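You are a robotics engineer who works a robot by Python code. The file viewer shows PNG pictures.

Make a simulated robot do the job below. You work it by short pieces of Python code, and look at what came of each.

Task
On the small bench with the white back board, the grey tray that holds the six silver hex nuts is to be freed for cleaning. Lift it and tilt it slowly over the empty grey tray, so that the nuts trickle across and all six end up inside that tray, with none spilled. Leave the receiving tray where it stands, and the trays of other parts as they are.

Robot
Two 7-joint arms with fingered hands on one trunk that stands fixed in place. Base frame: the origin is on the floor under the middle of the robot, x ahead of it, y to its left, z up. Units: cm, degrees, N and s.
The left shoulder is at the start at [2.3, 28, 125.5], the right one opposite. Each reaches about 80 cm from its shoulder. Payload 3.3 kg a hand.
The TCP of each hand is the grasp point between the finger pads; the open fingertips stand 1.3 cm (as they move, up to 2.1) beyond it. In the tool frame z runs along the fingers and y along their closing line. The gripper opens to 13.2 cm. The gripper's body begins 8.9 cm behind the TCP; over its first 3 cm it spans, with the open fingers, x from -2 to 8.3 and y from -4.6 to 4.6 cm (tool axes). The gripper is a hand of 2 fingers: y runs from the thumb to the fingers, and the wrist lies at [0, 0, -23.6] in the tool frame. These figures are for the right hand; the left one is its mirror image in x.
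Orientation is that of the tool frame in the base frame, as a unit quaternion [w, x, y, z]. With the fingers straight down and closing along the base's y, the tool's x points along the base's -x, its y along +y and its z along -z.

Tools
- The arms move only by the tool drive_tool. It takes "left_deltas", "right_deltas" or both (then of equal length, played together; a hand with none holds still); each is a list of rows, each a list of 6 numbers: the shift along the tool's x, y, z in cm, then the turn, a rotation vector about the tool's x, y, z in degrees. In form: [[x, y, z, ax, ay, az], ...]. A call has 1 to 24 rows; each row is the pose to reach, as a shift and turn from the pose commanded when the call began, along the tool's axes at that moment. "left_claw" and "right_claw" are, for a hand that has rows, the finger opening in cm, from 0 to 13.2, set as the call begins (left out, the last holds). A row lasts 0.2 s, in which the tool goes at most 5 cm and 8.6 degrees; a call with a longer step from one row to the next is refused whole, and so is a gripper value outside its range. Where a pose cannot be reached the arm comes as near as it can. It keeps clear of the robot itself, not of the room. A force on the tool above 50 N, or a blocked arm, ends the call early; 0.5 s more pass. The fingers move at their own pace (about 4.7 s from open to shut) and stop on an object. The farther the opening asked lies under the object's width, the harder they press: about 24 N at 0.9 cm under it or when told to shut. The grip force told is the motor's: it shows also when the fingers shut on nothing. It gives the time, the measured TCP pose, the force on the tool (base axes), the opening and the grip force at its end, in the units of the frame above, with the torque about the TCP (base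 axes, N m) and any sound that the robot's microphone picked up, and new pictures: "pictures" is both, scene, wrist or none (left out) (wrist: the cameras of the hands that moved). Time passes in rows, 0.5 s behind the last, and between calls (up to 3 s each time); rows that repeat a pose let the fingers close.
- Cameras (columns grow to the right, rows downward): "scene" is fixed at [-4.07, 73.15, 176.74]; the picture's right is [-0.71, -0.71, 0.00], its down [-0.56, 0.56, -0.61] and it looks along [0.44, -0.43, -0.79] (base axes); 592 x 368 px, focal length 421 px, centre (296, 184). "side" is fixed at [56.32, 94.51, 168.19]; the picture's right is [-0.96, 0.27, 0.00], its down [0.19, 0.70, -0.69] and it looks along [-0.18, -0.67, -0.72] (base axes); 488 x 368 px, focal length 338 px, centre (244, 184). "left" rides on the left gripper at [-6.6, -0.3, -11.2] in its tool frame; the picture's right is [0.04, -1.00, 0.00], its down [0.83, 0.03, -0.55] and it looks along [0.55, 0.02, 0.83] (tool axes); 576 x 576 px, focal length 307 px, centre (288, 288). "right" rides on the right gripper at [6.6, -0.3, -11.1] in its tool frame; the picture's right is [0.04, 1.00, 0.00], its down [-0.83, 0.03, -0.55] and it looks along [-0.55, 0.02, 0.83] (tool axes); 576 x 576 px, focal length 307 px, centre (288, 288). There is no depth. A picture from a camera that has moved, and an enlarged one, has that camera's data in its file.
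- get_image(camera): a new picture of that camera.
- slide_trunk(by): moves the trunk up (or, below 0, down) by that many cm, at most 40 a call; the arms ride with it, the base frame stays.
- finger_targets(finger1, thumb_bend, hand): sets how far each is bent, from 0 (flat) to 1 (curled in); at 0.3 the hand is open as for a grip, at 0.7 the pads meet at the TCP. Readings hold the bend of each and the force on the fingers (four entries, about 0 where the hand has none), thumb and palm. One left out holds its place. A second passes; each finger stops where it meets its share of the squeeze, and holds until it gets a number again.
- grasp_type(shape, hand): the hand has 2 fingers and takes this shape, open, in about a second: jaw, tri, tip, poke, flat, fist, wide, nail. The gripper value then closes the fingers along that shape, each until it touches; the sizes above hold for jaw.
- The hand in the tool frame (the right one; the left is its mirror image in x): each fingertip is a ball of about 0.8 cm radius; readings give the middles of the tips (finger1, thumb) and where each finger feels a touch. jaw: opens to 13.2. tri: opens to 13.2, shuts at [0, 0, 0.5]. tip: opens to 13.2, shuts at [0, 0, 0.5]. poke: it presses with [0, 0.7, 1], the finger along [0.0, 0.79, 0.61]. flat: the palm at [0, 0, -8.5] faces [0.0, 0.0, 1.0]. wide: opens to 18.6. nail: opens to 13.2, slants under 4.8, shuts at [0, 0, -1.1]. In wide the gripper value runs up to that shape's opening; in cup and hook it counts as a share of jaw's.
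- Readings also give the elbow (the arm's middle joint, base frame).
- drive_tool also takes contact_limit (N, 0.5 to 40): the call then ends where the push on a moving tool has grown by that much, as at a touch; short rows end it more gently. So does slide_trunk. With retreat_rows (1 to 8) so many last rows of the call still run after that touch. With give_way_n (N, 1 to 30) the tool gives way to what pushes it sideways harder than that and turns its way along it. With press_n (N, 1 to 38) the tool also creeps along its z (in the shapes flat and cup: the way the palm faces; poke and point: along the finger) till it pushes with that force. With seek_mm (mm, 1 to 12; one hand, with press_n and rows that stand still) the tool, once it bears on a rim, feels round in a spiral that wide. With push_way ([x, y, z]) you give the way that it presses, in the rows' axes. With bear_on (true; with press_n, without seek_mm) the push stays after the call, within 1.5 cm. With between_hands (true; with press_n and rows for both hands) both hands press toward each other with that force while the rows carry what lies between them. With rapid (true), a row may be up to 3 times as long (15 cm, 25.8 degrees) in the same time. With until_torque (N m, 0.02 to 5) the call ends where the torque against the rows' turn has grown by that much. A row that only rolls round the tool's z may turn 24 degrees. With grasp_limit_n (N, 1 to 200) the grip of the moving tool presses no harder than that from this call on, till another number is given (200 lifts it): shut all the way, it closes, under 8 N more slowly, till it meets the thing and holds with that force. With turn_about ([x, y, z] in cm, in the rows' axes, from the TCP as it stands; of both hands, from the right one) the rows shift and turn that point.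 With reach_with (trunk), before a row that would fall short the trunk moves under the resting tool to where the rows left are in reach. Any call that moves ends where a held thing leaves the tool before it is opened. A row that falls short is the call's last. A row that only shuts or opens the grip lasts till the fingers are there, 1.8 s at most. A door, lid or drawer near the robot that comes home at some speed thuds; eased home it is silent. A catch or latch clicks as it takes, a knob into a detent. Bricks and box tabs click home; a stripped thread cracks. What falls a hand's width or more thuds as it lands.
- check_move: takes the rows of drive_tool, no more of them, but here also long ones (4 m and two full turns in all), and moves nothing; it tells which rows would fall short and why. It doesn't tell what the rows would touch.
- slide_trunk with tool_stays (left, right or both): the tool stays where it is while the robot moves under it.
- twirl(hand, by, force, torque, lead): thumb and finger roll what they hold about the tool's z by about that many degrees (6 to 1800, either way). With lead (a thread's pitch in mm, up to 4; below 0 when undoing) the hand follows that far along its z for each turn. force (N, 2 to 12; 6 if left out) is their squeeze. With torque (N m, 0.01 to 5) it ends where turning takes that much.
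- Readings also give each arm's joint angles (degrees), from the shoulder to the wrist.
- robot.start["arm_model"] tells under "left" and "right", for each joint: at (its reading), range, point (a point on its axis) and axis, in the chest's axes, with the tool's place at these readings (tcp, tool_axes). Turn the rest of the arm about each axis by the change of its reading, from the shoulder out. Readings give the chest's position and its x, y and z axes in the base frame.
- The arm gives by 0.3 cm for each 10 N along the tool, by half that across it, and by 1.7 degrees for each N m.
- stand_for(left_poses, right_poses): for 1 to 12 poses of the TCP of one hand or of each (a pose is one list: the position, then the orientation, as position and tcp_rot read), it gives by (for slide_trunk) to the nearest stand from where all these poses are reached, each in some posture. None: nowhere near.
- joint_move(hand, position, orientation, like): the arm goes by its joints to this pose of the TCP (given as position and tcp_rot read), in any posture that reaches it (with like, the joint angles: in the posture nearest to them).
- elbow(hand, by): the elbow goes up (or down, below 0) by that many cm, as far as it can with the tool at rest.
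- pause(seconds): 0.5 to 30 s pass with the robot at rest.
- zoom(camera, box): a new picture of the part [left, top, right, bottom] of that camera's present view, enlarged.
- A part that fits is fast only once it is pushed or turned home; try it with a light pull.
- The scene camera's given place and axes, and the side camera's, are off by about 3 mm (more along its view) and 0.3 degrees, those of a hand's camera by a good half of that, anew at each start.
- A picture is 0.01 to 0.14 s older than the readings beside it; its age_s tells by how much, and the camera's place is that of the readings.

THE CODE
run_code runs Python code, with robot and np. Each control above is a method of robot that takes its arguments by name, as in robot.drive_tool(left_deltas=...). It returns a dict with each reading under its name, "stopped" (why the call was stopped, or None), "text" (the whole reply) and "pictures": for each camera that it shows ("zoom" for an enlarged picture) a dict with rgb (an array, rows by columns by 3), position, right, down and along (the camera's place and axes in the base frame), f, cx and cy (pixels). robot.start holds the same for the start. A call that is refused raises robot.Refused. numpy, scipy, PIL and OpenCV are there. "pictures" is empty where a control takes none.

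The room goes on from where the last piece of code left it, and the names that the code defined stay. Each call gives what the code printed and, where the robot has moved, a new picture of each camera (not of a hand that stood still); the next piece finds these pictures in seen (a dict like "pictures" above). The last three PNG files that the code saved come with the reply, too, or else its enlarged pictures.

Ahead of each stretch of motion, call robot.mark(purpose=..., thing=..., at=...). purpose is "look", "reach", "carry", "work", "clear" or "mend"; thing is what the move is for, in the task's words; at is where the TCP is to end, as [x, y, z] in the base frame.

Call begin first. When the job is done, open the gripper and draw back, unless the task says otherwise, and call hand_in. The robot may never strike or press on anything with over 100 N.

Request:
begin()

```text
The code runs in /workdir/runs/start0.
clock: 0.0
left_position: [31.75, 35.28, 123.28]
left_tcp_rot: [-0.001, 0.0, 1.0, 0.0]
left_wrist_force: [-0.3, 0.2, -0.3]
left_ft_torque: [0.02, 0.04, 0.01]
left_width: 13.17
left_gripper_force: 0.0
left_shape: jaw
left_bend: [0.3, 0.3]
left_finger forces: [0.0, 0.0, 0.1, 0.0, 0.0, 0.0]
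left_fingertips: [[-0.02, 7.34, 0.43], [0.02, -7.44, 0.5]]
left_joint angles: [154.2, -21.9, 114.9, 102.9, 82.2, 56.5, -71.5]
left_elbow: [15.83, 19.61, 149.86]
right_position: [27.9, 5.42, 127.55]
right_tcp_rot: [-0.002, 0.0, 1.0, -0.001]
right_wrist_force: [1.0, 0.1, -0.9]
right_ft_torque: [-0.02, 0.01, 0.01]
right_width: 13.19
right_gripper_force: 0.1
right_shape: jaw
right_bend: [0.3, 0.3]
right_finger forces: [0.1, 0.0, 0.1, 0.0, 0.0, 0.0]
right_fingertips: [[-0.03, 7.36, 0.46], [0.03, -7.36, 0.54]]
right_joint angles: [164.3, -19.8, -134.9, 68.7, 20.3, 85.5, 158.7]
right_elbow: [11.8, -16.33, 150.85]
trunk travel left (down, up): [-53.7, 22.4]
chest position: [0.66, 0.17, 125.42]
chest axes: [[0.9999, 0.0002, -0.0153], [-0.0002, 1.0, -0.0012], [0.0153, 0.0012, 0.9999]]
at 0 s; pictures: scene, right, left, side
```

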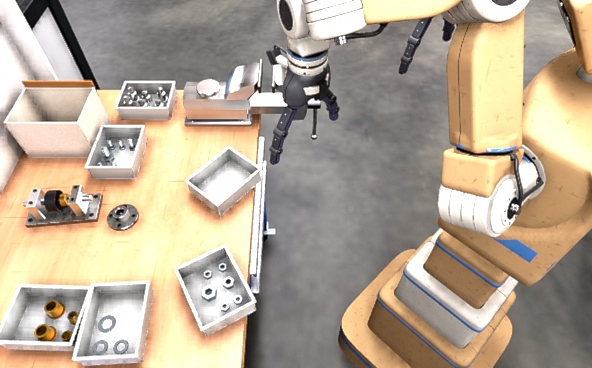

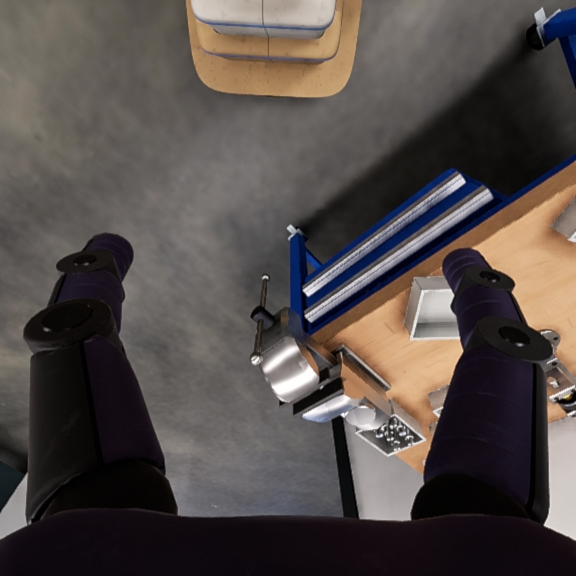

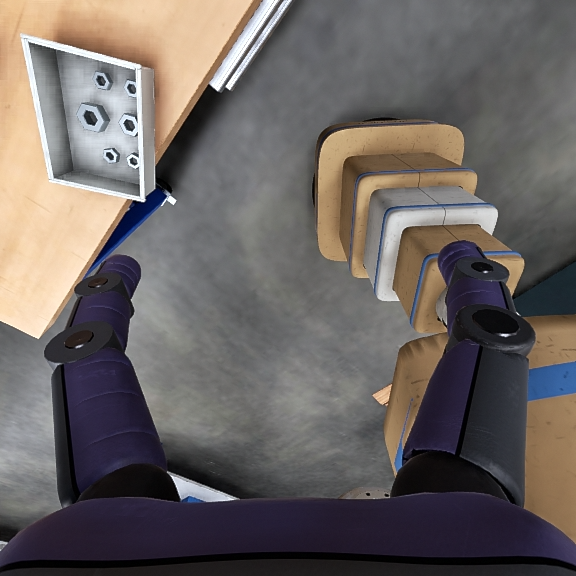

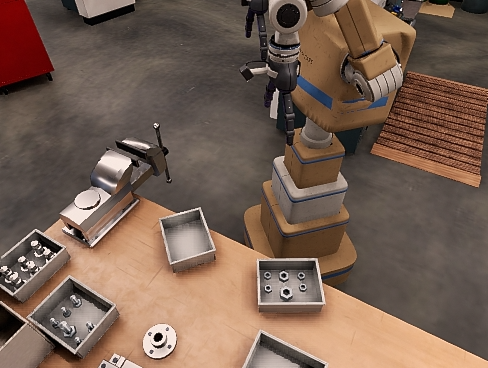

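```python
import numpy as np, json
from PIL import Image
s=robot.start
for k,v in s.items():
    if k not in('pictures','text'): print(k, v)
for k,p in s['pictures'].items():
    print(k,{a:(b if a!='rgb' else b.shape) for a,b in p.items()})
z1=robot.zoom(camera='scene',box=[160,235,280,345])
z2=robot.zoom(camera='scene',box=[170,130,280,230])
z3=robot.zoom(camera='side',box=[240,240,340,330])
```

```text
stopped None
clock 0.0
left_position [31.75, 35.28, 123.28]
left_tcp_rot [-0.001, 0.0, 1.0, 0.0]
left_wrist_force [-0.3, 0.2, -0.3]
left_ft_torque [0.02, 0.04, 0.01]
left_width 13.17
left_gripper_force 0.0
left_shape jaw
left_bend [0.3, 0.3]
left_finger forces [0.0, 0.0, 0.1, 0.0, 0.0, 0.0]
left_fingertips [[-0.02, 7.34, 0.43], [0.02, -7.44, 0.5]]
left_joint angles [154.2, -21.9, 114.9, 102.9, 82.2, 56.5, -71.5]
left_elbow [15.83, 19.61, 149.86]
right_position [27.9, 5.42, 127.55]
right_tcp_rot [-0.002, 0.0, 1.0, -0.001]
right_wrist_force [1.0, 0.1, -0.9]
right_ft_torque [-0.02, 0.01, 0.01]
right_width 13.19
right_gripper_force 0.1
right_shape jaw
right_bend [0.3, 0.3]
right_finger forces [0.1, 0.0, 0.1, 0.0, 0.0, 0.0]
right_fingertips [[-0.03, 7.36, 0.46], [0.03, -7.36, 0.54]]
right_joint angles [164.3, -19.8, -134.9, 68.7, 20.3, 85.5, 158.7]
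right_elbow [11.8, -16.33, 150.85]
trunk travel left (down, up) [-53.7, 22.4]
chest position [0.66, 0.17, 125.42]
chest axes [[0.9999, 0.0002, -0.0153], [-0.0002, 1.0, -0.0012], [0.0153, 0.0012, 0.9999]]
arm_model {'left': {'at': [154.16, -21.86, 114.9, 102.88, 82.2, 56.5, -71.49], 'range': [[-66.0, 170.0], [-23.0, 147.0], [-147.0, 147.0], [2.0, 144.0], [-84.0, 84.0], [-115.0, 115.0], [-172.0, 172.0]], 'point': [[1.67, 21.26, 0.12], [1.67, 27.87, 0.13], [5.18, 24.61, 7.43], [14.87, 19.38, 24.81], [24.69, 36.77, 25.88], [30.35, 34.91, 22.07], [30.44, 34.91, 16.57]], 'axis': [[0.0, -1.0, -0.0012], [-0.9011, -0.0006, 0.4335], [-0.4024, 0.3733, -0.8359], [-0.7494, 0.3902, 0.535], [-0.5094, 0.1764, -0.8422], [0.3173, 0.9483, 0.0066], [-0.0167, -0.0014, 0.9999]], 'slides': [False, False, False, False, False, False, False], 'tcp': [30.75, 34.94, -1.57], 'tool_axes': [[-0.9999, -0.0002, -0.0167], [-0.0002, 1.0, 0.0014], [0.0167, 0.0014, -0.9999]]}, 'right': {'at': [164.28, -19.8, -134.85, 68.69, 20.34, 85.49, 158.68], 'range': [[-66.0, 170.0], [-23.0, 147.0], [-147.0, 147.0], [2.0, 144.0], [-84.0, 84.0], [-115.0, 115.0], [-172.0, 172.0]], 'point': [[1.67, -21.57, 0.07], [1.67, -28.18, 0.06], [3.87, -25.23, 7.98], [10.76, -16.46, 25.28], [23.95, -1.51, 26.88], [26.53, 5.07, 26.38], [26.62, 5.07, 20.88]], 'axis': [[0.0, -1.0, -0.0012], [0.9633, 0.0003, -0.2683], [0.2525, 0.3376, 0.9068], [-0.747, 0.6636, -0.0391], [0.0117, 0.0718, 0.9973], [-0.9315, 0.3634, -0.0153], [0.0169, 0.0014, -0.9999]], 'slides': [False, False, False, False, False, False, False], 'tcp': [26.93, 5.1, 2.75], 'tool_axes': [[-0.9999, -0.0002, -0.0169], [-0.0002, 1.0, 0.0014], [0.0169, 0.0014, -0.9999]]}}
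scene {'position': array([ -4.07,  73.15, 176.74]), 'right': array([-0.7061, -0.7082,  0.    ]), 'down': array([-0.5587,  0.5571, -0.6144]), 'along': array([ 0.4351, -0.4338, -0.789 ]), 'f': 420.9, 'cx': 296.0, 'cy': 184.0, 'age_s': 0.087, 'rgb': (368, 592, 3)}
right {'position': array([ 21.48,   5.17, 138.8 ]), 'right': array([-0.042 ,  0.9991, -0.0023]), 'down': array([0.8333, 0.0362, 0.5516]), 'along': array([ 0.5512,  0.0213, -0.8341]), 'f': 307.4, 'cx': 288.0, 'cy': 288.0, 'age_s': 0.052, 'rgb': (576, 576, 3)}
left {'position': array([ 38.06,  34.99, 134.27]), 'right': array([-0.039 , -0.9993,  0.0012]), 'down': array([-0.8311,  0.0331,  0.5552]), 'along': array([-0.5547,  0.0206, -0.8318]), 'f': 307.4, 'cx': 288.0, 'cy': 288.0, 'age_s': 0.03, 'rgb': (576, 576, 3)}
side {'position': array([ 56.32,  94.51, 168.19]), 'right': array([-0.9638,  0.2667,  0.    ]), 'down': array([ 0.1925,  0.6955, -0.6923]), 'along': array([-0.1846, -0.6672, -0.7216]), 'f': 338.1, 'cx': 244.0, 'cy': 184.0, 'age_s': 0.1, 'rgb': (368, 488, 3)}
at 0 s; pictures: 002_zoom.png, 003_zoom.png, 004_zoom.png
```

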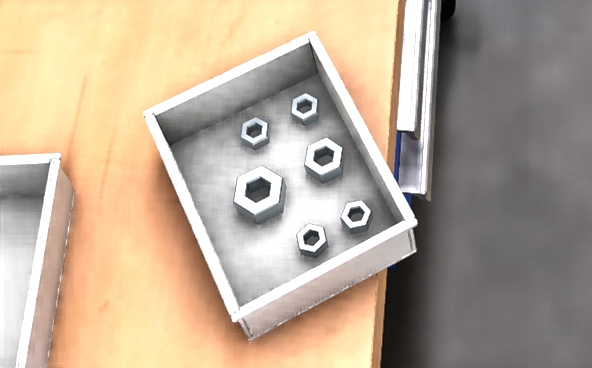

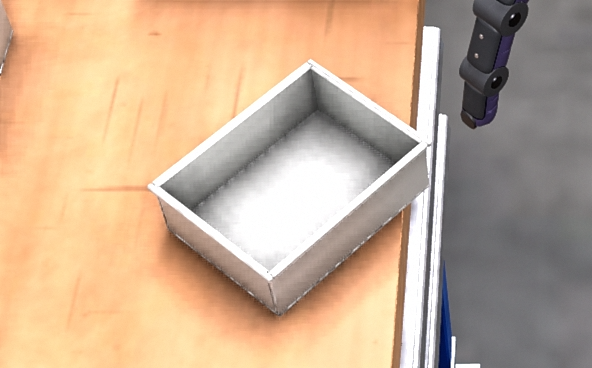

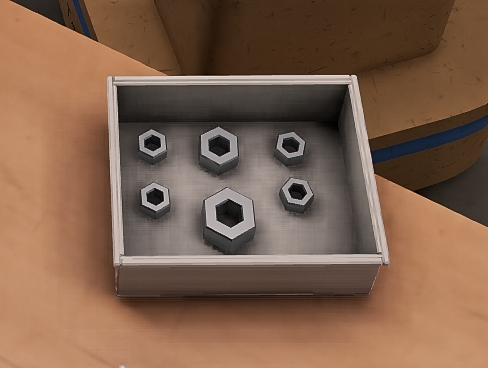

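```python
z4=robot.zoom(camera='side',box=[140,195,240,280])
z5=robot.zoom(camera='left',box=[0,20,190,210])
z6=robot.zoom(camera='right',box=[390,250,500,360])
for z in (z1,z2,z3,z4,z5,z6):
    p=z['pictures']['zoom']; print({a:(b if a!='rgb' else b.shape) for a,b in p.items()})
```

```text
{'position': array([ -4.07,  73.15, 176.74]), 'right': array([-0.7061, -0.7082,  0.    ]), 'down': array([-0.5587,  0.5571, -0.6144]), 'along': array([ 0.4351, -0.4338, -0.789 ]), 'f': 1408.2, 'cx': 550.3, 'cy': -170.6, 'age_s': 0.087, 'rgb': (368, 592, 3)}
{'position': array([ -4.07,  73.15, 176.74]), 'right': array([-0.7061, -0.7082,  0.    ]), 'down': array([-0.5587,  0.5571, -0.6144]), 'along': array([ 0.4351, -0.4338, -0.789 ]), 'f': 1549.0, 'cx': 557.3, 'cy': 198.7, 'age_s': 0.087, 'rgb': (368, 592, 3)}
{'position': array([ 56.32,  94.51, 168.19]), 'right': array([-0.9638,  0.2667,  0.    ]), 'down': array([ 0.1925,  0.6955, -0.6923]), 'along': array([-0.1846, -0.6672, -0.7216]), 'f': 1382.6, 'cx': 55.9, 'cy': -229.0, 'age_s': 0.1, 'rgb': (368, 488, 3)}
{'position': array([ 56.32,  94.51, 168.19]), 'right': array([-0.9638,  0.2667,  0.    ]), 'down': array([ 0.1925,  0.6955, -0.6923]), 'along': array([-0.1846, -0.6672, -0.7216]), 'f': 1463.9, 'cx': 477.8, 'cy': -47.6, 'age_s': 0.1, 'rgb': (368, 488, 3)}
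{'position': array([ 38.06,  34.99, 134.27]), 'right': array([-0.039 , -0.9993,  0.0012]), 'down': array([-0.8311,  0.0331,  0.5552]), 'along': array([-0.5547,  0.0206, -0.8318]), 'f': 931.9, 'cx': 873.1, 'cy': 812.5, 'age_s': 0.03, 'rgb': (576, 576, 3)}
{'position': array([ 21.48,   5.17, 138.8 ]), 'right': array([-0.042 ,  0.9991, -0.0023]), 'down': array([0.8333, 0.0362, 0.5516]), 'along': array([ 0.5512,  0.0213, -0.8341]), 'f': 1609.6, 'cx': -534.1, 'cy': 199.0, 'age_s': 0.052, 'rgb': (576, 576, 3)}
at 0 s; pictures: 005_zoom.png, 006_zoom.png, 007_zoom.png
```

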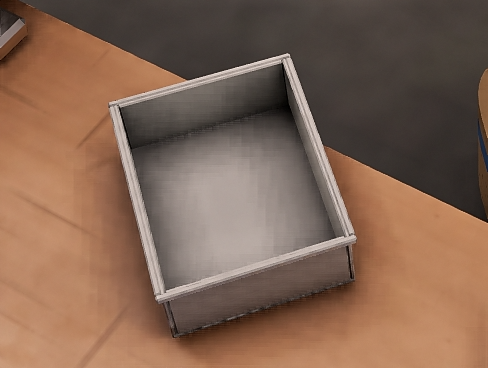

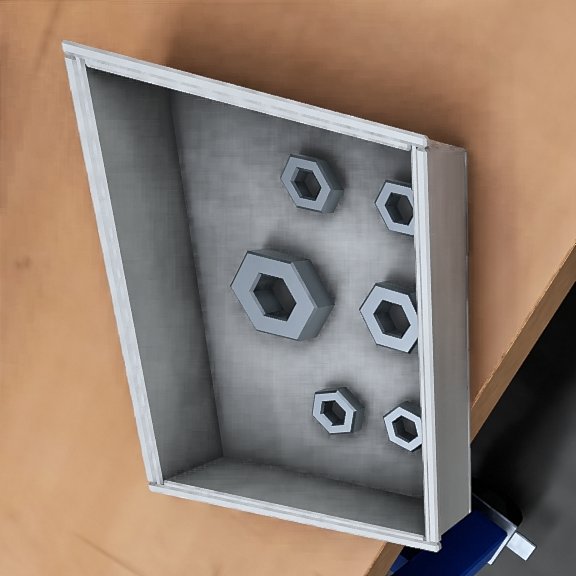

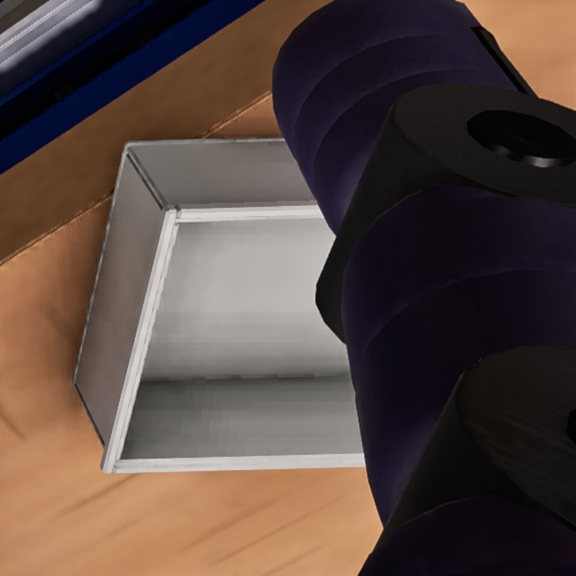

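```python
def P(z): return z['pictures']['zoom']
def ray(c,u,v):
    d=np.array(c['along'])+np.array(c['right'])*(u-c['cx'])/c['f']+np.array(c['down'])*(v-c['cy'])/c['f']
    return np.array(c['position'],float), d/np.linalg.norm(d)
def tri(obs):
    A=np.zeros((3,3));b=np.zeros(3);rs=[]
    for c,u,v in obs:
        o,d=ray(c,u,v);M=np.eye(3)-np.outer(d,d);A+=M;b+=M@o;rs.append((o,M))
    x=np.linalg.solve(A,b)
    return x,[round(float(np.linalg.norm(M@(x-o))),2) for o,M in rs]
def onz(c,u,v,z):
    o,d=ray(c,u,v);return o+d*(z-o[2])/d[2]
def proj(c,x):
    d=np.array(x)-c['position'];w=d@c['along']
    return np.array([c['cx']+c['f']*(d@c['right'])/w,c['cy']+c['f']*(d@c['down'])/w])
np.set_printoptions(precision=2,suppress=True,linewidth=160)
S={'A':[(P(z1),313,32),(P(z3),107,76),(P(z5),428,137)],
'B':[(P(z1),144,112),(P(z3),114,265),(P(z5),63,41)],
'C':[(P(z1),233,320),(P(z3),388,264),(P(z5),149,490)],
'D':[(P(z1),416,223),(P(z3),356,76),(P(z5),440,550)],
'Cb':[(P(z1),249,340),(P(z3),373,293)],
'Db':[(P(z1),415,252),(P(z5),470,512)]}
src={}
for k,o in S.items():
    src[k],e=tri(o);print(k,src[k],e)
for a,b in ('AB','BC','CD','DA'):
    d=src[b]-src[a];print(a,b,np.linalg.norm(d),np.degrees(np.arctan2(d[1],d[0])))
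T={'A':[(P(z2),311,61),(P(z4),109,103),(P(z6),104,472)],
'B':[(P(z2),149,187),(P(z4),158,302)],
'C':[(P(z2),272,279),(P(z4),356,240)],
'D':[(P(z2),430,143),(P(z4),289,54),(P(z6),166,208)],
'Cb':[(P(z2),279,316),(P(z4),354,280)],
'Bb':[(P(z2),168,232),(P(z4),174,337)]}
dst={}
for k,o in T.items():
    dst[k],e=tri(o);print(k,dst[k],e)
for a,b in ('AB','BC','CD','DA'):
    d=dst[b]-dst[a];print(a,b,np.linalg.norm(d),np.degrees(np.arctan2(d[1],d[0])))
N=[[(P(z1),259,188),(P(z3),228,212),(P(z5),272,294)],
[(P(z1),323,157),(P(z3),219,144),(P(z5),390,317)],
[(P(z1),255,130),(P(z3),155,196),(P(z5),305,182)],
[(P(z1),304,106),(P(z3),152,142),(P(z5),398,208)],
[(P(z1),356,214),(P(z3),290,145),(P(z5),405,427)],
[(P(z1),311,237),(P(z3),297,191),(P(z5),334,411)]]
for o in N: print(tri(o))
```

```text
A [40.78 50.92 92.96] [0.35, 0.29, 0.51]
B [43.93 62.59 92.93] [0.41, 0.34, 0.51]
C [29.02 66.64 92.98] [0.31, 0.38, 0.49]
D [25.85 54.94 92.95] [0.3, 0.34, 0.43]
Cb [29.34 66.37 88.34] [0.25, 0.25]
Db [26.07 55.05 88.75] [0.22, 0.22]
A B 12.085509328757388 74.92077224281917
B C 15.446126126926384 164.79898218874075
C D 12.120333230520206 -105.18386493375715
D A 15.468139978210012 -15.072053241358697
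A [63.65 31.31 92.95] [0.45, 0.24, 0.32]
B [62.56 46.6  92.84] [0.35, 0.35]
C [50.57 45.42 92.69] [0.39, 0.39]
D [51.61 30.31 92.88] [0.47, 0.23, 0.41]
Cb [50.92 45.35 88.03] [0.28, 0.28]
Bb [62.26 46.35 87.95] [0.2, 0.2]
A B 15.32926919088535 94.0772089067763
B C 12.047997064540775 -174.37426966754006
C D 15.14222234581216 -86.08844068537772
D A 12.087438744399957 4.729820824738463
(array([35.9 , 60.05, 90.04]), [0.33, 0.35, 0.44])
(array([34.8 , 55.58, 89.74]), [0.26, 0.29, 0.4])
(array([39.67, 57.59, 89.35]), [0.35, 0.33, 0.44])
(array([38.7 , 54.13, 89.43]), [0.34, 0.34, 0.47])
(array([30.39, 56.55, 89.31]), [0.3, 0.35, 0.42])
(array([31.19, 59.56, 89.32]), [0.32, 0.33, 0.44])
at 0 s; pictures: none, as the robot has not moved
```

```python
z7=robot.zoom(camera='scene',box=[250,60,370,175])
z8=robot.zoom(camera='side',box=[225,20,335,150])
z9=robot.zoom(camera='scene',box=[255,120,305,170])
```

```text
at 0 s; pictures: 008_zoom.png, 009_zoom.png, 010_zoom.png
```

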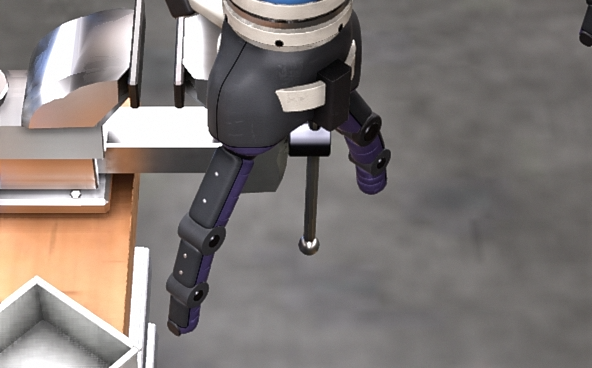

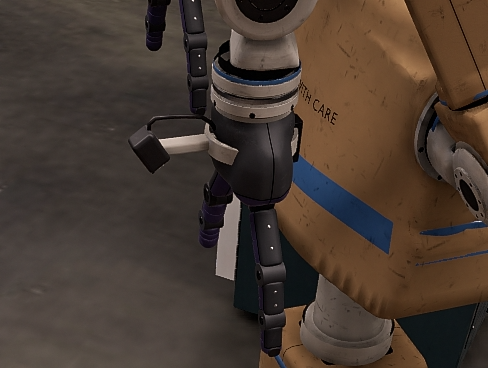

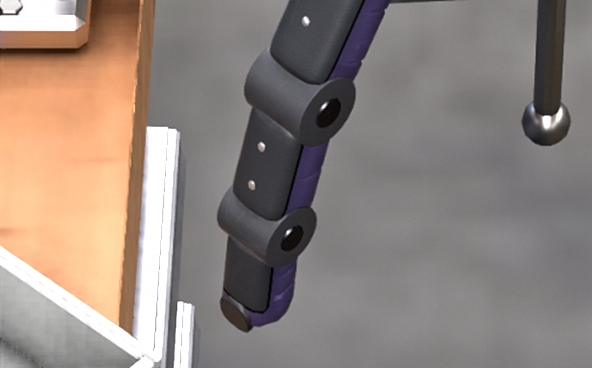

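```python
from scipy.spatial.transform import Rotation as R
from scipy.optimize import least_squares
def Rq(q): return R.from_quat([q[1],q[2],q[3],q[0]]).as_matrix()
def qR(M):
    q=R.from_matrix(M).as_quat();return [float(q[3]),float(q[0]),float(q[1]),float(q[2])]
p0=np.array(s['left_position']);R0=Rq(s['left_tcp_rot'])
def ontool(c,u,v,x,p=p0,Rm=R0):
    o,d=ray(c,u,v);o=Rm.T@(o-p);d=Rm.T@d
    return o+d*(x-o[0])/d[0]
print(ontool(P(z9),329,110,1.15),ontool(P(z9),291,237,1.0),ontool(P(z9),262,298,0))
L=s['pictures']['left']
for uv,x in (((80,340),-1.15),((97,284),-1.0),((493,323),-1.15),((482,268),-1.0)):
    print(ontool(L,*uv,x))
print(tri([(P(z9),329,110),(L,80,340)]))
# joint fit with camera errors
cams={'scene':0,'side':1,'left':2,'right':3}
def cid(c):
    for k,i in cams.items():
        if np.allclose(c['position'],s['pictures'][k]['position']): return i
def corr(c,e):
    M=R.from_rotvec(np.radians(e[3:])).as_matrix();d=dict(c)
    d['position']=c['position']+e[:3]
    for k in('right','down','along'): d[k]=M@c[k]
    return d
def Rz(a): return R.from_euler('z',a,degrees=True).as_matrix()
sg={'A':(1,-1),'B':(1,1),'C':(-1,1),'D':(-1,-1)}
tg={'A':(-1,-1),'B':(1,-1),'C':(1,1),'D':(-1,1)}
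def res(x):
    E=x[:24].reshape(4,6);sx,sy,sa,tx,ty,ta,Lh,Wh,zt,zb,ins=x[24:35];nn=x[35:].reshape(6,3)
    r=[]
    for D,g,c0,a in((S,sg,(sx,sy),sa),(T,tg,(tx,ty),ta)):
        for k,o in D.items():
            i=ins if len(k)>1 else 0
            X=np.array([*c0,zb if len(k)>1 else zt])+Rz(a)@np.array([g[k[0]][0]*(Lh-i),g[k[0]][1]*(Wh-i),0])
            for c,u,v in o: r+=list((proj(corr(c,E[cid(c)]),X)-[u,v])/2)
    for o,X in zip(N,nn):
        for c,u,v in o: r+=list((proj(corr(c,E[cid(c)]),X)-[u,v])/1.5)
    for i in range(4):
        k=1 if i<2 else .6
        r+=list(E[i,:3]/(.25*k))+list(E[i,3:]/(.2*k))
    return np.array(r)
x0=np.r_[np.zeros(24),34.9,58.8,-15,57.1,38.4,94,7.7,6.05,93,88,.2,np.array([tri(o)[0] for o in N]).ravel()]
f=least_squares(res,x0);print(f.cost,f.x[24:35]);E=f.x[:24].reshape(4,6);print(E);print(f.x[35:].reshape(6,3))
```

```text
[ 1.15  5.87 -5.57] [ 1.    7.01 -2.28] [0.   7.11 0.51]
[-1.15  5.12 -5.31]
[-1.    6.25 -2.42]
[-1.15 -5.19 -5.14]
[-1.   -6.47 -2.23]
(array([ 31.8 ,  40.79, 127.75]), [0.54, 0.54])
13.18167199562222 [ 34.57  58.81 -15.24  56.6   38.47  94.83   7.73   6.04  92.91  88.09   0.29]
[[-0.19  0.07 -0.1   0.07  0.21  0.03]
 [-0.24 -0.06  0.06 -0.1   0.12 -0.11]
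 [ 0.11  0.03  0.04 -0.01 -0.05 -0.04]
 [ 0.05 -0.03 -0.02 -0.02  0.   -0.02]]
[[35.61 60.09 90.02]
 [34.53 55.62 89.7 ]
 [39.38 57.62 89.33]
 [38.39 54.16 89.4 ]
 [30.09 56.59 89.25]
 [30.89 59.6  89.24]]
at 0 s; pictures: none, as the robot has not moved
```

```python
SC=np.array([34.57,58.81,92.91]);SA=-15.24;TC=np.array([56.6,38.47,92.91]);TA=4.83;LH,WH,HH=7.73,6.04,4.85
def Ry(a): return R.from_euler('y',a,degrees=True).as_matrix()
def Rx(a): return R.from_euler('x',a,degrees=True).as_matrix()
G2=np.array([[0,-1,0],[-1,0,0],[0,0,-1.]]).T   # tool axes in tray frame (thumb outside)
G1=np.array([[0,1,0],[1,0,0],[0,0,-1.]]).T
g=np.array([7.42,0,-1.9]);lip=np.array([-7.6,0,0])
def rows(p,Rm,poses):
    return [list(map(float,np.r_[Rm.T@(q-p),R.from_matrix(Rm.T@Q).as_rotvec(degrees=True)])) for q,Q in poses]
def pour_pose(t,lipw,G,yaw=TA):
    M=Rz(yaw)@Ry(-t);return lipw+M@(g-lip),M@G
for name,G in(('G2',G2),('G1',G1)):
    gp=SC+Rz(SA)@g;gR=Rz(SA)@G
    poses=[(gp+[0,0,10],gR),(gp,gR),(gp+[0,0,8],gR)]
    for t in (0,20,40,60,75,90,105,120,130,140):
        lw=TC+Rz(TA)@[1.5,0,1.5+max(0,HH*np.cos(np.radians(t)))]
        poses.append(pour_pose(t,lw,G))
    r=robot.check_move(left_deltas=rows(p0,R0,poses));print(name,r['text'])
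    print(robot.stand_for(left_poses=[list(map(float,q))+qR(Q) for q,Q in poses[1:]])['text'])
for q,Q in poses: print(q,q-23.6*Q[:,2])
```

```text
G2 left hand would fall short: row 4, 5, 6, 9, 10, 11, 12, 13 (row 4: joint 3 at its end (1 is at the shoulder); short by 27.5 cm and 15.0 degrees; another posture of the arm reaches the last pose; with reach_with the robot looks for a place from which the rows are in reach)
left fingertips at the last pose, as now bent (base frame): [[53.6, 38.1, 101.2], [42.2, 37.1, 110.8]]
by: None
G1 left hand would fall short: row 4, 5, 6, 9, 10, 11, 12, 13 (row 4: joint 3, 7 at its end (1 is at the shoulder); short by 26.8 cm and 16.0 degrees; another posture of the arm reaches the last pose; with reach_with the robot looks for a place from which the rows are in reach)
left fingertips at the last pose, as now bent (base frame): [[42.3, 37.1, 110.7], [53.7, 38.1, 101.2]]
by: None
[ 41.73  56.86 101.01] [ 41.73  56.86 124.61]
[41.73 56.86 91.01] [ 41.73  56.86 114.61]
[41.73 56.86 99.01] [ 41.73  56.86 122.61]
[73.06 39.86 97.36] [ 73.06  39.86 120.96]
[ 72.81  39.84 102.32] [ 64.76  39.16 124.5 ]
[ 70.78  39.67 106.32] [ 55.66  38.39 124.4 ]
[ 67.22  39.37 108.89] [ 46.85  37.65 120.69]
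[ 63.8   39.08 109.68] [ 41.08  37.16 115.79]
[ 59.99  38.76 109.43] [ 36.47  36.77 109.43]
[ 56.05  38.42 109.41] [ 33.33  36.5  103.3 ]
[ 52.25  38.1  108.37] [31.89 36.38 96.57]
[ 49.92  37.91 107.14] [31.91 36.38 91.97]
[ 47.85  37.73 105.52] [32.73 36.45 87.44]
at 0 s; pictures: scene, side
```

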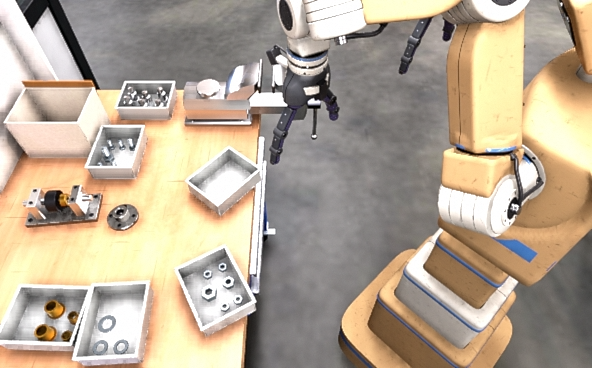

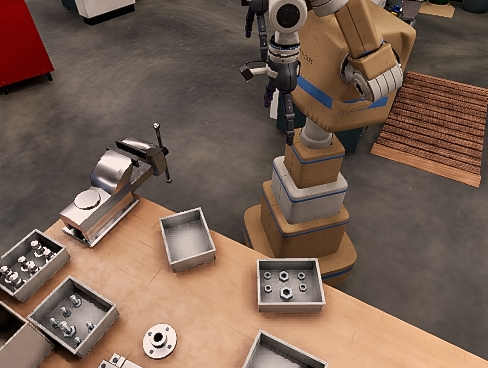

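```python
AM=s['arm_model']['left'];AT=np.array(AM['at']);RG=np.array(AM['range']);PT=np.array(AM['point']);AX=np.array(AM['axis']);AX/=np.linalg.norm(AX,axis=1)[:,None]
CP=np.array(s['chest position']);CA=np.array(s['chest axes']).T
TR=np.array(AM['tool_axes']).T;u_,_,v_=np.linalg.svd(TR);TR=u_@v_
def rot(a,t):
    K=np.array([[0,-a[2],a[1]],[a[2],0,-a[0]],[-a[1],a[0],0]]);return np.eye(3)+np.sin(t)*K+(1-np.cos(t))*K@K
def fk(q,dz=0):
    M=np.eye(3);t=np.zeros(3);pts=[]
    for i in range(7):
        pts.append(M@PT[i]+t)
        Q=rot(AX[i],np.radians(q[i]-AT[i]));t=t+M@(PT[i]-Q@PT[i]);M=M@Q
    o=CP+[0,0,dz]
    return CA@(M@np.array(AM['tcp'])+t)+o,CA@M@TR,np.array(pts)@CA.T+o
print(fk(AT))
print(fk(np.array([0,0,0,0,0,0,0.])))
def ik(p,Q,q0,dz=0,w=0.0,qr=None):
    qr=q0 if qr is None else qr
    def rs(q):
        a,b,_=fk(q,dz);return np.r_[a-p,R.from_matrix(b@Q.T).as_rotvec()*30,w*(q-qr)]
    f=least_squares(rs,np.clip(q0,RG[:,0]+1.1,RG[:,1]-1.1),bounds=(RG[:,0]+1,RG[:,1]-1),max_nfev=60)
    return f.x,np.linalg.norm(f.fun[:6])
rng=np.random.default_rng(0)
def sols(p,Q,dz=0,n=30):
    out=[]
    for i in range(n):
        q,e=ik(p,Q,rng.uniform(RG[:,0],RG[:,1]),dz)
        if e<.05: out.append(q)
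    return sorted(out,key=lambda q:q[0])
for nm,(p,Q) in (('grasp',(SC+Rz(SA)@g,Rz(SA)@G2)),('t60',pour_pose(60,TC+[1.5,0,4],G2)),('t90',pour_pose(90,TC+[1.5,0,1.5],G2)),('t125',pour_pose(125,TC+[1.5,0,1.5],G2))):
    print(nm)
    for q in sols(p,Q): print(q.round(0),fk(q)[2][3])
```

```text
(array([ 31.38,  35.11, 123.34]), array([[-1., -0.,  0.],
       [-0.,  1.,  0.],
       [-0.,  0., -1.]]), array([[  2.33,  21.43, 125.49],
       [  2.33,  28.04, 125.49],
       [  5.95,  24.79, 132.74],
       [ 15.9 ,  19.58, 149.98],
       [ 25.74,  36.98, 150.88],
       [ 31.34,  35.11, 146.98],
       [ 31.34,  35.11, 141.48]]))
(array([ 1.3 , 28.04, 45.87]), array([[-0.  ,  1.  , -0.01],
       [ 1.  ,  0.  , -0.  ],
       [-0.  , -0.01, -1.  ]]), array([[  2.33,  21.43, 125.49],
       [  2.33,  28.04, 125.49],
       [  2.22,  28.04, 116.76],
       [  4.79,  28.05,  96.34],
       [  1.7 ,  28.05,  76.58],
       [  1.6 ,  28.04,  69.51],
       [  1.53,  28.05,  64.01]]))
grasp
[  40.   27.   17.   65.   22. -112.  113.] [ 20.67  42.17 107.61]
[  41.   25.   29.   66.   -4. -112.  132.] [ 20.84  41.43 107.23]
[  41.   28.   15.   64.   28. -113.  109.] [ 20.74  42.34 107.82]
[  45.   31.    4.   56.   52. -114.   90.] [ 21.67  43.01 109.44]
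[  53.   31.   -6.   42.   75. -114.   69.] [ 23.87  42.77 112.28]
[  57.   34.   41.   31.  -83. -108. -162.] [ 22.62  45.95 114.4 ]
[  87.   48.  -96.   31.  -83.    7. -121.] [ 23.9   47.71 123.76]
[  87.   48.  -97.   32.  -83.    7. -121.] [ 23.87  47.75 123.81]
[ 89.  24. 103.  33.  82.   9.  17.] [ 27.72  42.48 123.98]
[  92.   49. -113.   40.  -77.   17. -113.] [ 23.42  48.3  124.96]
[102.  24. 132.  55.  54.  34. -11.] [ 28.01  41.68 128.63]
[104.  24. 137.  58.  48.  36. -17.] [ 27.8   41.86 129.48]
[106.  25. 141.  60.  42.  38. -21.] [ 27.56  42.09 130.15]
[107.  25. 142.  61.  40.  38. -23.] [ 27.48  42.16 130.32]
t60
[-65. 140.  43.  82. -20. -22. -45.] [ 24.56  45.39 133.25]
[-61. 144.  33.  82. -16. -20. -39.] [ 24.99  43.89 135.01]
[-60. 145.  31.  82. -15. -20. -38.] [ 25.06  43.63 135.27]
[ 46.   2.  18.  83.  -5. -68. 170.] [ 24.93  29.78 107.01]
[ 46.   1.  19.  83.  -4. -68. 168.] [ 25.02  29.39 107.08]
[ 47.   0.  19.  83.  -2. -68. 166.] [ 25.1   29.04 107.15]
[ 48.  -3.  22.  83.   6. -68. 155.] [ 25.49  27.47 107.64]
[ 52. -10.  28.  82.  21. -66. 133.] [ 26.56  24.33 109.54]
[ 55. -13.  33.  81.  28. -65. 123.] [ 27.13  23.   110.82]
[  60.   41.  -36.   79.  -43.  -45. -101.] [ 23.23  45.99 115.67]
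[ 65.  44. -46.  79. -42. -42. -94.] [ 23.19  46.93 117.53]
[ 70. -22.  56.  79.  42. -55.  89.] [ 29.    19.37 117.2 ]
[ 70. -22.  56.  79.  42. -55.  89.] [ 29.01  19.36 117.23]
[ 70. -22.  56.  79.  42. -55.  88.] [ 29.02  19.34 117.29]
[ 77.  48. -68.  80. -39. -36. -82.] [ 23.24  48.07 121.36]
[ 93.  49. -95.  80. -33. -30. -68.] [ 23.53  48.19 126.04]
[ 94.  49. -97.  81. -33. -29. -67.] [ 23.55  48.15 126.34]
[ 95.  49. -99.  81. -32. -29. -66.] [ 23.58  48.1  126.63]
[ 100.   48. -108.   81.  -30.  -27.  -62.] [ 23.75  47.76 128.23]
[103. -21. 112.  80.  37. -34.  43.] [ 30.07  20.3  130.59]
[109. -17. 123.  80.  34. -30.  34.] [ 29.89  21.76 132.99]
[110. -16. 125.  81.  33. -29.  33.] [ 29.85  22.03 133.34]
[115. -12. 135.  81.  29. -26.  25.] [ 29.54  23.93 135.38]
[115. -12. 136.  81.  28. -26.  24.] [ 29.52  24.07 135.51]
[ 118.   38. -143.   82.  -17.  -21.  -41.] [ 24.81  44.52 134.34]
t90
[  14.   20.    0.  105.   -0.  -29. -161.] [11.35 37.87 99.46]
[  14.   22.   -2.  105.    1.  -29. -159.] [11.29 38.67 99.76]
[  16.   32.  -14.  105.   11.  -30. -151.] [ 11.35  43.1  102.1 ]
[  17.   36.  -19.  105.   15.  -30. -147.] [ 11.55  44.54 103.17]
[  20.   43.  -29.  104.   21.  -31. -142.] [ 12.12  46.8  105.3 ]
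[ 25. -14.  39. 104. -32. -34. 171.] [ 16.09  22.86 100.21]
[  25.   49.  -40.  104.   27.  -33. -136.] [ 12.93  48.66 107.66]
[ 25. -14.  40. 104. -32. -34. 170.] [ 16.28  22.54 100.38]
[ 25. -14.  40. 104. -32. -34. 170.] [ 16.28  22.54 100.38]
[ 33. -22.  53. 103. -40. -38. 162.] [ 18.55  19.35 102.76]
[ 33. -22.  54. 103. -41. -38. 162.] [ 18.61  19.28 102.83]
[ 33. -22.  54. 103. -41. -38. 162.] [ 18.61  19.28 102.83]
[ 33. -22.  54. 103. -41. -38. 162.] [ 18.62  19.27 102.83]
[  68.   59. -104.  102.   48.  -42. -114.] [ 18.05  51.58 118.13]
[  73.   58. -112.  102.   50.  -43. -112.] [ 18.72  51.44 119.25]
[  74.   58. -112.  102.   50.  -43. -112.] [ 18.76  51.43 119.31]
[  75.   58. -114.  102.   51.  -43. -111.] [ 18.95  51.38 119.61]
[  75.   58. -115.  102.   51.  -43. -111.] [ 18.97  51.37 119.65]
[  81.   57. -123.  101.   53.  -45. -108.] [ 19.75  51.08 120.87]
[ 90. -22. 142.  99. -70. -67. 109.] [ 29.96  18.76 123.05]
t125
[   1.    9.    4.   90.    7.   34. -169.] [ 5.11 32.93 96.78]
[   1.    8.    7.   90.    3.   34. -171.] [ 5.16 32.25 96.68]
[   6.   27.  -28.   85.   48.   27. -147.] [ 7.33 40.09 99.31]
[  7.  -7.  34.  88. -35.  31. 169.] [ 7.98 25.84 96.88]
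[  7.  -7.  34.  88. -35.  31. 169.] [ 7.99 25.83 96.88]
[   8.   29.  -32.   85.   52.   26. -145.] [ 7.81 40.68 99.69]
[  8.  -8.  35.  87. -36.  31. 169.] [ 8.12 25.68 96.92]
[   8.   29.  -34.   84.   54.   25. -144.] [ 8.1  40.99 99.9 ]
[  10.   31.  -39.   83.   59.   23. -141.] [  8.84  41.69 100.45]
[  24.   38.  -69.   76.   81.    9. -130.] [ 13.02  43.9  103.36]
[  24.   38.  -69.   76.   81.    9. -130.] [ 13.02  43.9  103.36]
[  25.   38.  -70.   76.   82.    8. -130.] [ 13.19  43.94 103.47]
[  25.   38.  -71.   76.   82.    8. -130.] [ 13.27  43.96 103.52]
[  25.   38.  -71.   76.   82.    8. -130.] [ 13.28  43.96 103.53]
[  25.   38.  -71.   76.   83.    8. -129.] [ 13.36  43.98 103.59]
[ 31. -19.  83.  76. -82.   8. 145.] [ 16.95  21.36 101.06]
[ 31. -19.  83.  76. -83.   8. 144.] [ 17.01  21.35 101.09]
[ 31. -19.  84.  76. -83.   7. 144.] [ 17.1   21.35 101.14]
at 0 s; pictures: none, as the robot has not moved
```

```python
def path(G,yaw=TA,wx=53.,dz=0,ts=(0,15,30,45,55,65,75,85,95,105,115,125,135,145)):
    gp=SC+Rz(SA)@g;gR=Rz(SA)@G
    poses=[(gp+[0,0,10],gR),(gp,gR),(gp+[0,0,8],gR)]
    for t in ts:
        lw=TC+Rz(yaw)@[1.5,0,1.5+max(0,(HH+1)*np.cos(np.radians(t)))]
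        p,Q=pour_pose(t,lw,G,yaw);w=p-23.6*Q[:,2]
        if w[0]>wx: p=p-Rz(yaw)[:,0]*(w[0]-wx)
        poses.append((p,Q))
    return [(p-[0,0,dz],Q) for p,Q in poses]
for name,G in(('G2',G2),('G1',G1)):
  for yaw in (TA,-10):
    for dz in (0,-12,-24):
        r=robot.check_move(left_deltas=rows(p0,R0,path(G,yaw,dz=dz)));print(name,yaw,dz,r['text'].split('\n')[0])
print(r.keys())
```

```text
G2 4.83 0 left hand would fall short: row 12, 13, 14, 15, 16, 17 (row 12: the arm would meet the robot's body; short by 2.2 cm and 9.0 degrees; another posture of the arm reaches the last pose; with reach_with the robot looks for a place from which the rows are in reach)
G2 4.83 -12 left hand would fall short: row 4, 5, 15, 16, 17 (row 4: joint 3 at its end (1 is at the shoulder); short by 4.5 cm and 4.0 degrees; another posture of the arm reaches the last pose; with reach_with the robot looks for a place from which the rows are in reach)
G2 4.83 -24 left hand would fall short: row 1, 3, 4, 5, 6, 7, 8, 14, 15, 16, 17 (row 1: joint 3 at its end (1 is at the shoulder); short by 1.8 cm and 6.0 degrees; another posture of the arm reaches the last pose; with reach_with the robot looks for a place from which the rows are in reach)
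G2 -10 0 left hand would fall short: row 14, 15, 16, 17 (row 14: joint 6 at its end (1 is at the shoulder); short by 1.7 cm and 7.0 degrees; another posture of the arm reaches the last pose; with reach_with the robot looks for a place from which the rows are in reach)
G2 -10 -12 left hand would fall short: row 4, 5, 6, 12, 13, 14, 15, 16, 17 (row 4: joint 3 at its end (1 is at the shoulder); short by 5.7 cm and 1.0 degrees; another posture of the arm reaches the last pose; with reach_with the robot looks for a place from which the rows are in reach)
G2 -10 -24 left hand would fall short: row 1, 3, 4, 5, 6, 7, 8, 13, 14, 15, 16, 17 (row 1: joint 3 at its end (1 is at the shoulder); short by 1.8 cm and 6.0 degrees; another posture of the arm reaches the last pose; with reach_with the robot looks for a place from which the rows are in reach)
G1 4.83 0 left hand would fall short: row 12, 13, 14, 15, 16, 17 (row 12: the arm would meet the robot's body; short by 2.2 cm and 9.0 degrees; another posture of the arm reaches the last pose; with reach_with the robot looks for a place from which the rows are in reach)
G1 4.83 -12 left hand would fall short: row 4, 5, 14, 15, 16, 17 (row 4: joint 3 at its end (1 is at the shoulder); short by 4.9 cm and 4.0 degrees; another posture of the arm reaches the last pose; with reach_with the robot looks for a place from which the rows are in reach)
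G1 4.83 -24 left hand would fall short: row 1, 2, 3, 4, 5, 6, 7, 13, 14, 15, 16, 17 (row 1: joint 3, 7 at its end (1 is at the shoulder); short by 2.8 cm and 12.0 degrees; another posture of the arm reaches the last pose; with reach_with the robot looks for a place from which the rows are in reach)
G1 -10 0 left hand would fall short: row 14, 15, 16, 17 (row 14: joint 3, 6 at its end (1 is at the shoulder); short by 1.5 cm and 5.0 degrees; another posture of the arm reaches the last pose; with reach_with the robot looks for a place from which the rows are in reach)
G1 -10 -12 left hand would fall short: row 4, 5, 6, 11, 14, 15, 16, 17 (row 4: joint 3 at its end (1 is at the shoulder); short by 5.7 cm and 1.0 degrees; another posture of the arm reaches the last pose; with reach_with the robot looks for a place from which the rows are in reach)
G1 -10 -24 left hand would fall short: row 1, 2, 3, 4, 5, 6, 7, 8, 12, 13, 14, 15, 16, 17 (row 1: joint 3, 7 at its end (1 is at the shoulder); short by 2.8 cm and 12.0 degrees; another posture of the arm reaches the last pose; with reach_with the robot looks for a place from which the rows are in reach)
dict_keys(['stopped', 'text', 'left hand would fall short', 'left fingertips at the last pose, as now bent (base frame)', 'pictures'])
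at 0 s; pictures: scene, side
```

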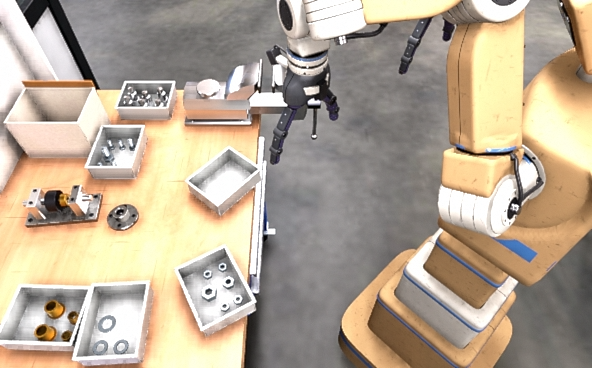

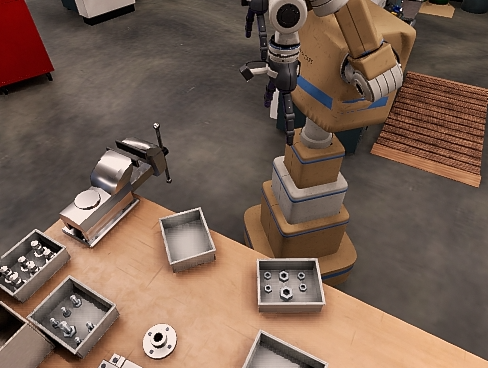

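```python
def jac(q,dz=0):
    M=np.eye(3);t=np.zeros(3);pts=[];axs=[]
    for i in range(7):
        pts.append(M@PT[i]+t);axs.append(M@AX[i])
        Q=rot(AX[i],np.radians(q[i]-AT[i]));t=t+M@(PT[i]-Q@PT[i]);M=M@Q
    o=CP+[0,0,dz];p=CA@(M@np.array(AM['tcp'])+t)+o;pts=np.array(pts)@CA.T+o;axs=np.array(axs)@CA.T
    return p,CA@M@TR,np.vstack([np.cross(axs,p-pts).T,axs.T*30])
def ikfix(p,Q,q0,j3,dz=0):
    q=np.array(q0,float);q[2]=j3;idx=[0,1,3,4,5,6]
    for it in range(25):
        a,b,J=jac(q,dz);e=np.r_[p-a,R.from_matrix(Q@b.T).as_rotvec()*30]
        if np.linalg.norm(e)<.02:
            q=(q+180)%360-180;return q
        J=J[:,idx];d=np.degrees(J.T@np.linalg.solve(J@J.T+.5*np.eye(6),e));d*=min(1,25/np.abs(d).max());q[idx]+=d
    return None
def margin(q): 
    m=np.minimum(q-RG[:,0],RG[:,1]-q);return m.min(),m.argmin()+1
J3=list(range(-140,141,20))
def table(poses,dz=0,labels=None):
    print('     '+' '.join('%6d'%j for j in J3))
    for n,(p,Q) in enumerate(poses):
        line=[]
        for j in J3:
            best=None
            for k in range(4):
                q0=np.array([70-35*np.cos(np.radians(j)),15-30*np.sin(np.radians(j)),j,70,0,0,[0,90,-90,180][k]])
                q=ikfix(p,Q,q0,j,dz)
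                if q is not None and (best is None or margin(q)[0]>best[0]): best=margin(q)
                if best and best[0]>0:break
            line.append('     .' if best is None or best[0]<-20 else '%4d/%d'%best)
        print('%4s '%(labels[n] if labels else n)+' '.join(line))
ts=(0,15,30,45,60,75,90,105,120,135,150)
for G,nm in((G2,'G2'),(G1,'G1')):
  for dz in (8,0,-8):
    print(nm,dz);table(path(G,TA,52,ts=ts),dz,['pre','gr','lift']+list(ts))
```

```text
5    0/6   -3/5    0/5   -3/5   -3/5    0/5   15/5    7/3
lift    7/3   -1/5   -9/5  -13/5  -11/5  -11/5  -11/5  -11/6  -11/5  -11/5  -12/5  -12/5   -4/5   15/5    7/3
   0    7/3      .      .      .      .      .    3/6    3/4    3/5      .      .      .      .      .    7/3
  15    7/3   13/5    3/5      .      .    2/5    2/5    3/5    2/5    2/5      .      .    3/5   15/5    7/3
  30    7/3   27/3   18/5   12/5    9/5    8/5   10/5   16/5   13/5    9/5    8/5   11/5   17/5   18/2    7/3
  45    7/3   27/3   34/5   28/5   25/5   24/5   28/5   31/7   20/2   14/2   12/2   11/2   12/2   15/2    7/3
  60    7/3   27/3   47/3   46/5   43/5   40/5   40/5   33/7    9/7    6/2    0/2   -1/2    0/2    5/2    7/3
  75    7/3   27/3   45/4   45/4   45/4   45/4   45/7   23/7   -4/7    6/2   -5/2  -10/2  -10/2   -4/2    7/3
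  90    7/3   27/3   37/5   41/4   40/4   36/7   25/7   11/7   -3/7    1/7   -1/2   -6/2   -8/2   -5/2    0/2
 105   -9/5    0/5    8/5   17/5   27/5   26/7   17/7    7/7   -4/7    0/7    0/2   -3/2   -4/2   -7/5    5/6
 120      .  -19/5   -9/5    1/5   13/5   28/7   18/7    6/7   -7/7    3/7    4/2    1/2   -6/5  -19/5  -15/6
 135  -16/5      .      .  -16/5   -6/5   10/5   29/7    9/7   -3/7   17/7    6/5   -9/5  -18/5      .      .
 150  -19/6      .      .      .      .      .      .      .    6/6      .      .      .      .      .      .
G2 -8
       -140   -120   -100    -80    -60    -40    -20      0     20     40     60     80    100    120    140
 pre      .      .      .      .      .      .  -19/4  -12/4   -8/4  -18/6      .      .      .      .    7/3
  gr    7/3   -1/5   -9/5  -13/5  -11/5  -11/5  -11/5  -11/6  -11/5  -11/5  -12/5  -12/5   -4/5   15/5    7/3
lift      .      .      .      .      .      .  -15/4  -10/4   -7/4  -16/6      .      .      .    7/5    7/3
   0      .      .      .      .      .  -16/6    0/4   -8/4    1/4  -14/6      .      .      .      .      .
  15    7/3      .      .      .      .      .    3/6    6/5    8/5      .      .      .      .      .    7/3
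  30    7/3   18/5    8/5      .      .    7/5    8/5   12/5    9/5    7/5      .      .    8/5   19/5    7/3
  45    7/3   27/3   25/5   20/5   17/5   17/5   19/5   30/5   20/2   17/2   16/2   15/2   16/2   17/2    7/3
  60    7/3   27/3   39/5   33/5   28/5   24/5   23/5   27/5   16/2    7/2    2/2    0/2    1/2    6/2    7/3
  75    7/3   27/3   42/4   43/4   43/4   43/4   44/4   41/7    2/7    1/2   -7/2  -10/2   -8/2   -1/2    7/3
  90    7/3   27/3   32/4   32/4   32/4   32/4   32/4   20/7    2/7   -1/7   -3/2   -9/2  -11/2  -10/2   -3/2
 105   -4/5    5/5   14/5   21/5   30/5   26/7   19/7   10/7    0/7   -5/7   -1/2   -6/2   -6/2    3/5    7/3
 120  -17/6  -16/5   -5/5    5/5   16/5   22/7   15/7    6/7   -3/7   -3/7    0/2   -3/2   -5/5      .  -11/6
 135      .      .  -19/5   -8/5    4/5   20/5   19/7    7/7   -6/7    3/7    5/2    1/5  -14/5      .      .
 150      .      .      .      .      .  -14/5   19/5   14/7   -1/7   18/5      .      .      .      .      .
G1 8
       -140   -120   -100    -80    -60    -40    -20      0     20     40     60     80    100    120    140
 pre    7/3    8/5    0/5   -5/5   -7/5   -7/5   -7/5   -3/6   -6/5   -5/5   -7/5   -6/5    0/5   -7/7    7/3
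  gr    7/3   21/5      .      .      .      .    4/4   15/4   21/5   12/4      .      .      .      .   -1/7
lift    7/3   11/5    2/5   -2/5   -4/5   -3/5   -3/5    0/6   -2/5    0/5   -3/5   -3/5    0/5   -6/7    7/3
   0    7/3      .      .      .      .      .    0/4   13/5    9/6      .      .      .      .      .    7/3
  15    7/3   23/5   13/5    9/5    8/5    9/5   10/5   15/5   13/5    9/5    8/5    8/5   12/5   22/2    7/3
  30    7/3   27/3   27/5   22/5   19/5   18/5   21/5   32/5   20/2   17/2   15/2   15/2   16/2   18/2    7/3
  45    7/3   27/3   44/5   39/5   37/5   37/5   41/5   39/2   23/2   14/2   11/2   10/2   12/2   15/2    7/3
  60    7/3   27/3   47/3   61/5   59/5   57/5   54/2   41/2   24/2    9/2    1/2   -1/2    0/2    5/2    7/3
  75    7/3   27/3   47/3   53/4   53/4   53/4   53/4   41/2   24/2    9/2    0/2   -6/2   -7/2   -3/2    5/2
  90    7/3   23/5   29/5   35/5   43/5   52/4   51/4   39/2   23/2   10/2    2/2   -2/2   -3/2   -1/2    4/2
 105  -11/5   -3/5    5/5   14/5   25/5   38/5   48/2   36/2   23/2   12/2    5/2    2/2    1/2   -5/5  -15/5
 120  -16/6  -15/5  -10/5   -3/5    7/5   23/5   41/2   33/2   24/2   17/2   14/2    2/5   -7/5  -14/5  -18/5
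 135      .      .      .      .      .      .      .   28/2      .      .      .      .      .      .      .
 150      .      .      .      .      .      .      .      .      .      .      .      .      .      .      .
G1 0
       -140   -120   -100    -80    -60    -40    -20      0     20     40     60     80    100    120    140
 pre    6/5   -4/5  -12/5      .      .   -8/5  -10/5  -11/5  -10/5  -12/5      .      .   -6/5   -5/7    7/3
  gr    7/3   11/5    2/5   -2/5   -4/5   -3/5   -3/5    0/6   -2/5    0/5   -3/5   -3/5    0/5   -6/7    7/3
lift    7/3   -1/5   -9/5  -13/5  -11/5  -11/5  -11/5  -11/5  -11/5  -11/5  -11/5  -12/5   -4/5   -4/7    7/3
   0    7/3      .      .      .      .      .    3/6    3/4    3/5      .      .      .      .      .    7/3
  15    7/3   13/5    3/5      .      .    2/5    2/5    3/5    7/6    2/5      .      .    3/5   15/5    7/3
  30    7/3   27/3   18/5   12/5    9/5    8/5   10/5   15/5   13/5    9/5    8/5   11/5   17/5   18/2    7/3
  45    7/3   27/3   34/5   28/5   25/5   24/5   27/5   40/5   20/2   14/2   12/2   11/2   12/2   15/2    7/3
  60    7/3   27/3   47/3   46/5   43/5   40/5   40/5   44/2   22/2    6/2    0/2   -1/2    0/2    5/2    7/3
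  75    7/3   27/3   45/4   45/4   45/4   45/4   45/4   45/4   25/2    6/2   -5/2  -10/2  -10/2   -4/2    7/3
  90    7/3   27/3   37/5   41/4   40/4   40/4   39/4   39/4   24/2    8/2   -1/2   -6/2   -8/2   -5/2    0/2
 105   -9/5    0/5    8/5   17/5   27/5   39/5   41/4   40/2   23/2    9/2    0/2   -3/2   -4/2   -7/5    5/6
 120      .  -19/5   -9/5    1/5   13/5   28/5   47/5   36/2   22/2   11/2    4/2    1/2   -6/5  -19/5  -15/6
 135  -16/5      .      .  -16/5   -6/5   10/5   35/5   32/2   24/2   18/2    6/5   -9/5  -18/5  -16/5      .
 150      .      .      .      .      .      .      .      .    6/6      .      .      .      .      .      .
G1 -8
       -140   -120   -100    -80    -60    -40    -20      0     20     40     60     80    100    120    140
 pre      .      .      .      .      .      .  -19/4  -12/4   -8/4  -18/6      .      .      .      .    7/3
  gr    7/3   -1/5   -9/5  -13/5  -11/5  -11/5  -11/5  -11/5  -11/5  -11/5  -11/5  -12/5   -4/5   -4/7    7/3
lift      .      .      .      .      .      .  -15/4  -10/4   -7/4  -16/6      .      .      .   -3/7    7/3
   0      .      .      .      .      .  -16/6    0/4   -8/4    1/4  -14/6      .      .      .      .      .
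  15    7/3      .      .      .      .      .    3/6    6/5    8/5      .      .      .      .      .    7/3
  30    7/3   18/5    8/5      .      .    7/5    8/5   12/5    9/5    7/5      .      .    8/5   19/5    7/3
  45    7/3   27/3   25/5   20/5   17/5   17/5   19/5   30/5   20/2   17/2   16/2   15/2   16/2   17/2    7/3
  60    7/3   27/3   39/5   33/5   28/5   24/5   23/5   27/5   16/2    7/2    2/2    0/2    2/2    6/2    7/3
  75    7/3   27/3   42/4   43/4   43/4   43/4   44/4   44/4   27/2    1/2   -7/2   -9/2   -8/2   -1/2    7/3
  90    7/3   27/3   32/4   32/4   32/4   32/4   32/4   32/4   26/2    8/2   -3/2   -9/2  -11/2  -10/2   -3/2
 105   -4/5    5/5   14/5   22/5   30/5   31/4   30/4   29/4   24/2    8/2   -1/2   -6/2   -6/2    3/5   -1/7
 120  -17/6  -16/5   -5/5    5/5   16/5   29/5   36/4   35/4   23/2    9/2    0/2   -3/2   -5/5      .  -11/6
 135      .      .  -19/5   -8/5    4/5   20/5   41/5   35/2   22/2   12/2    5/2    1/5  -14/5      .      .
 150      .      .      .      .      .  -14/5   19/5   31/2   25/2   18/5      .      .      .      .      .
at 0 s; pictures: none, as the robot has not moved
```

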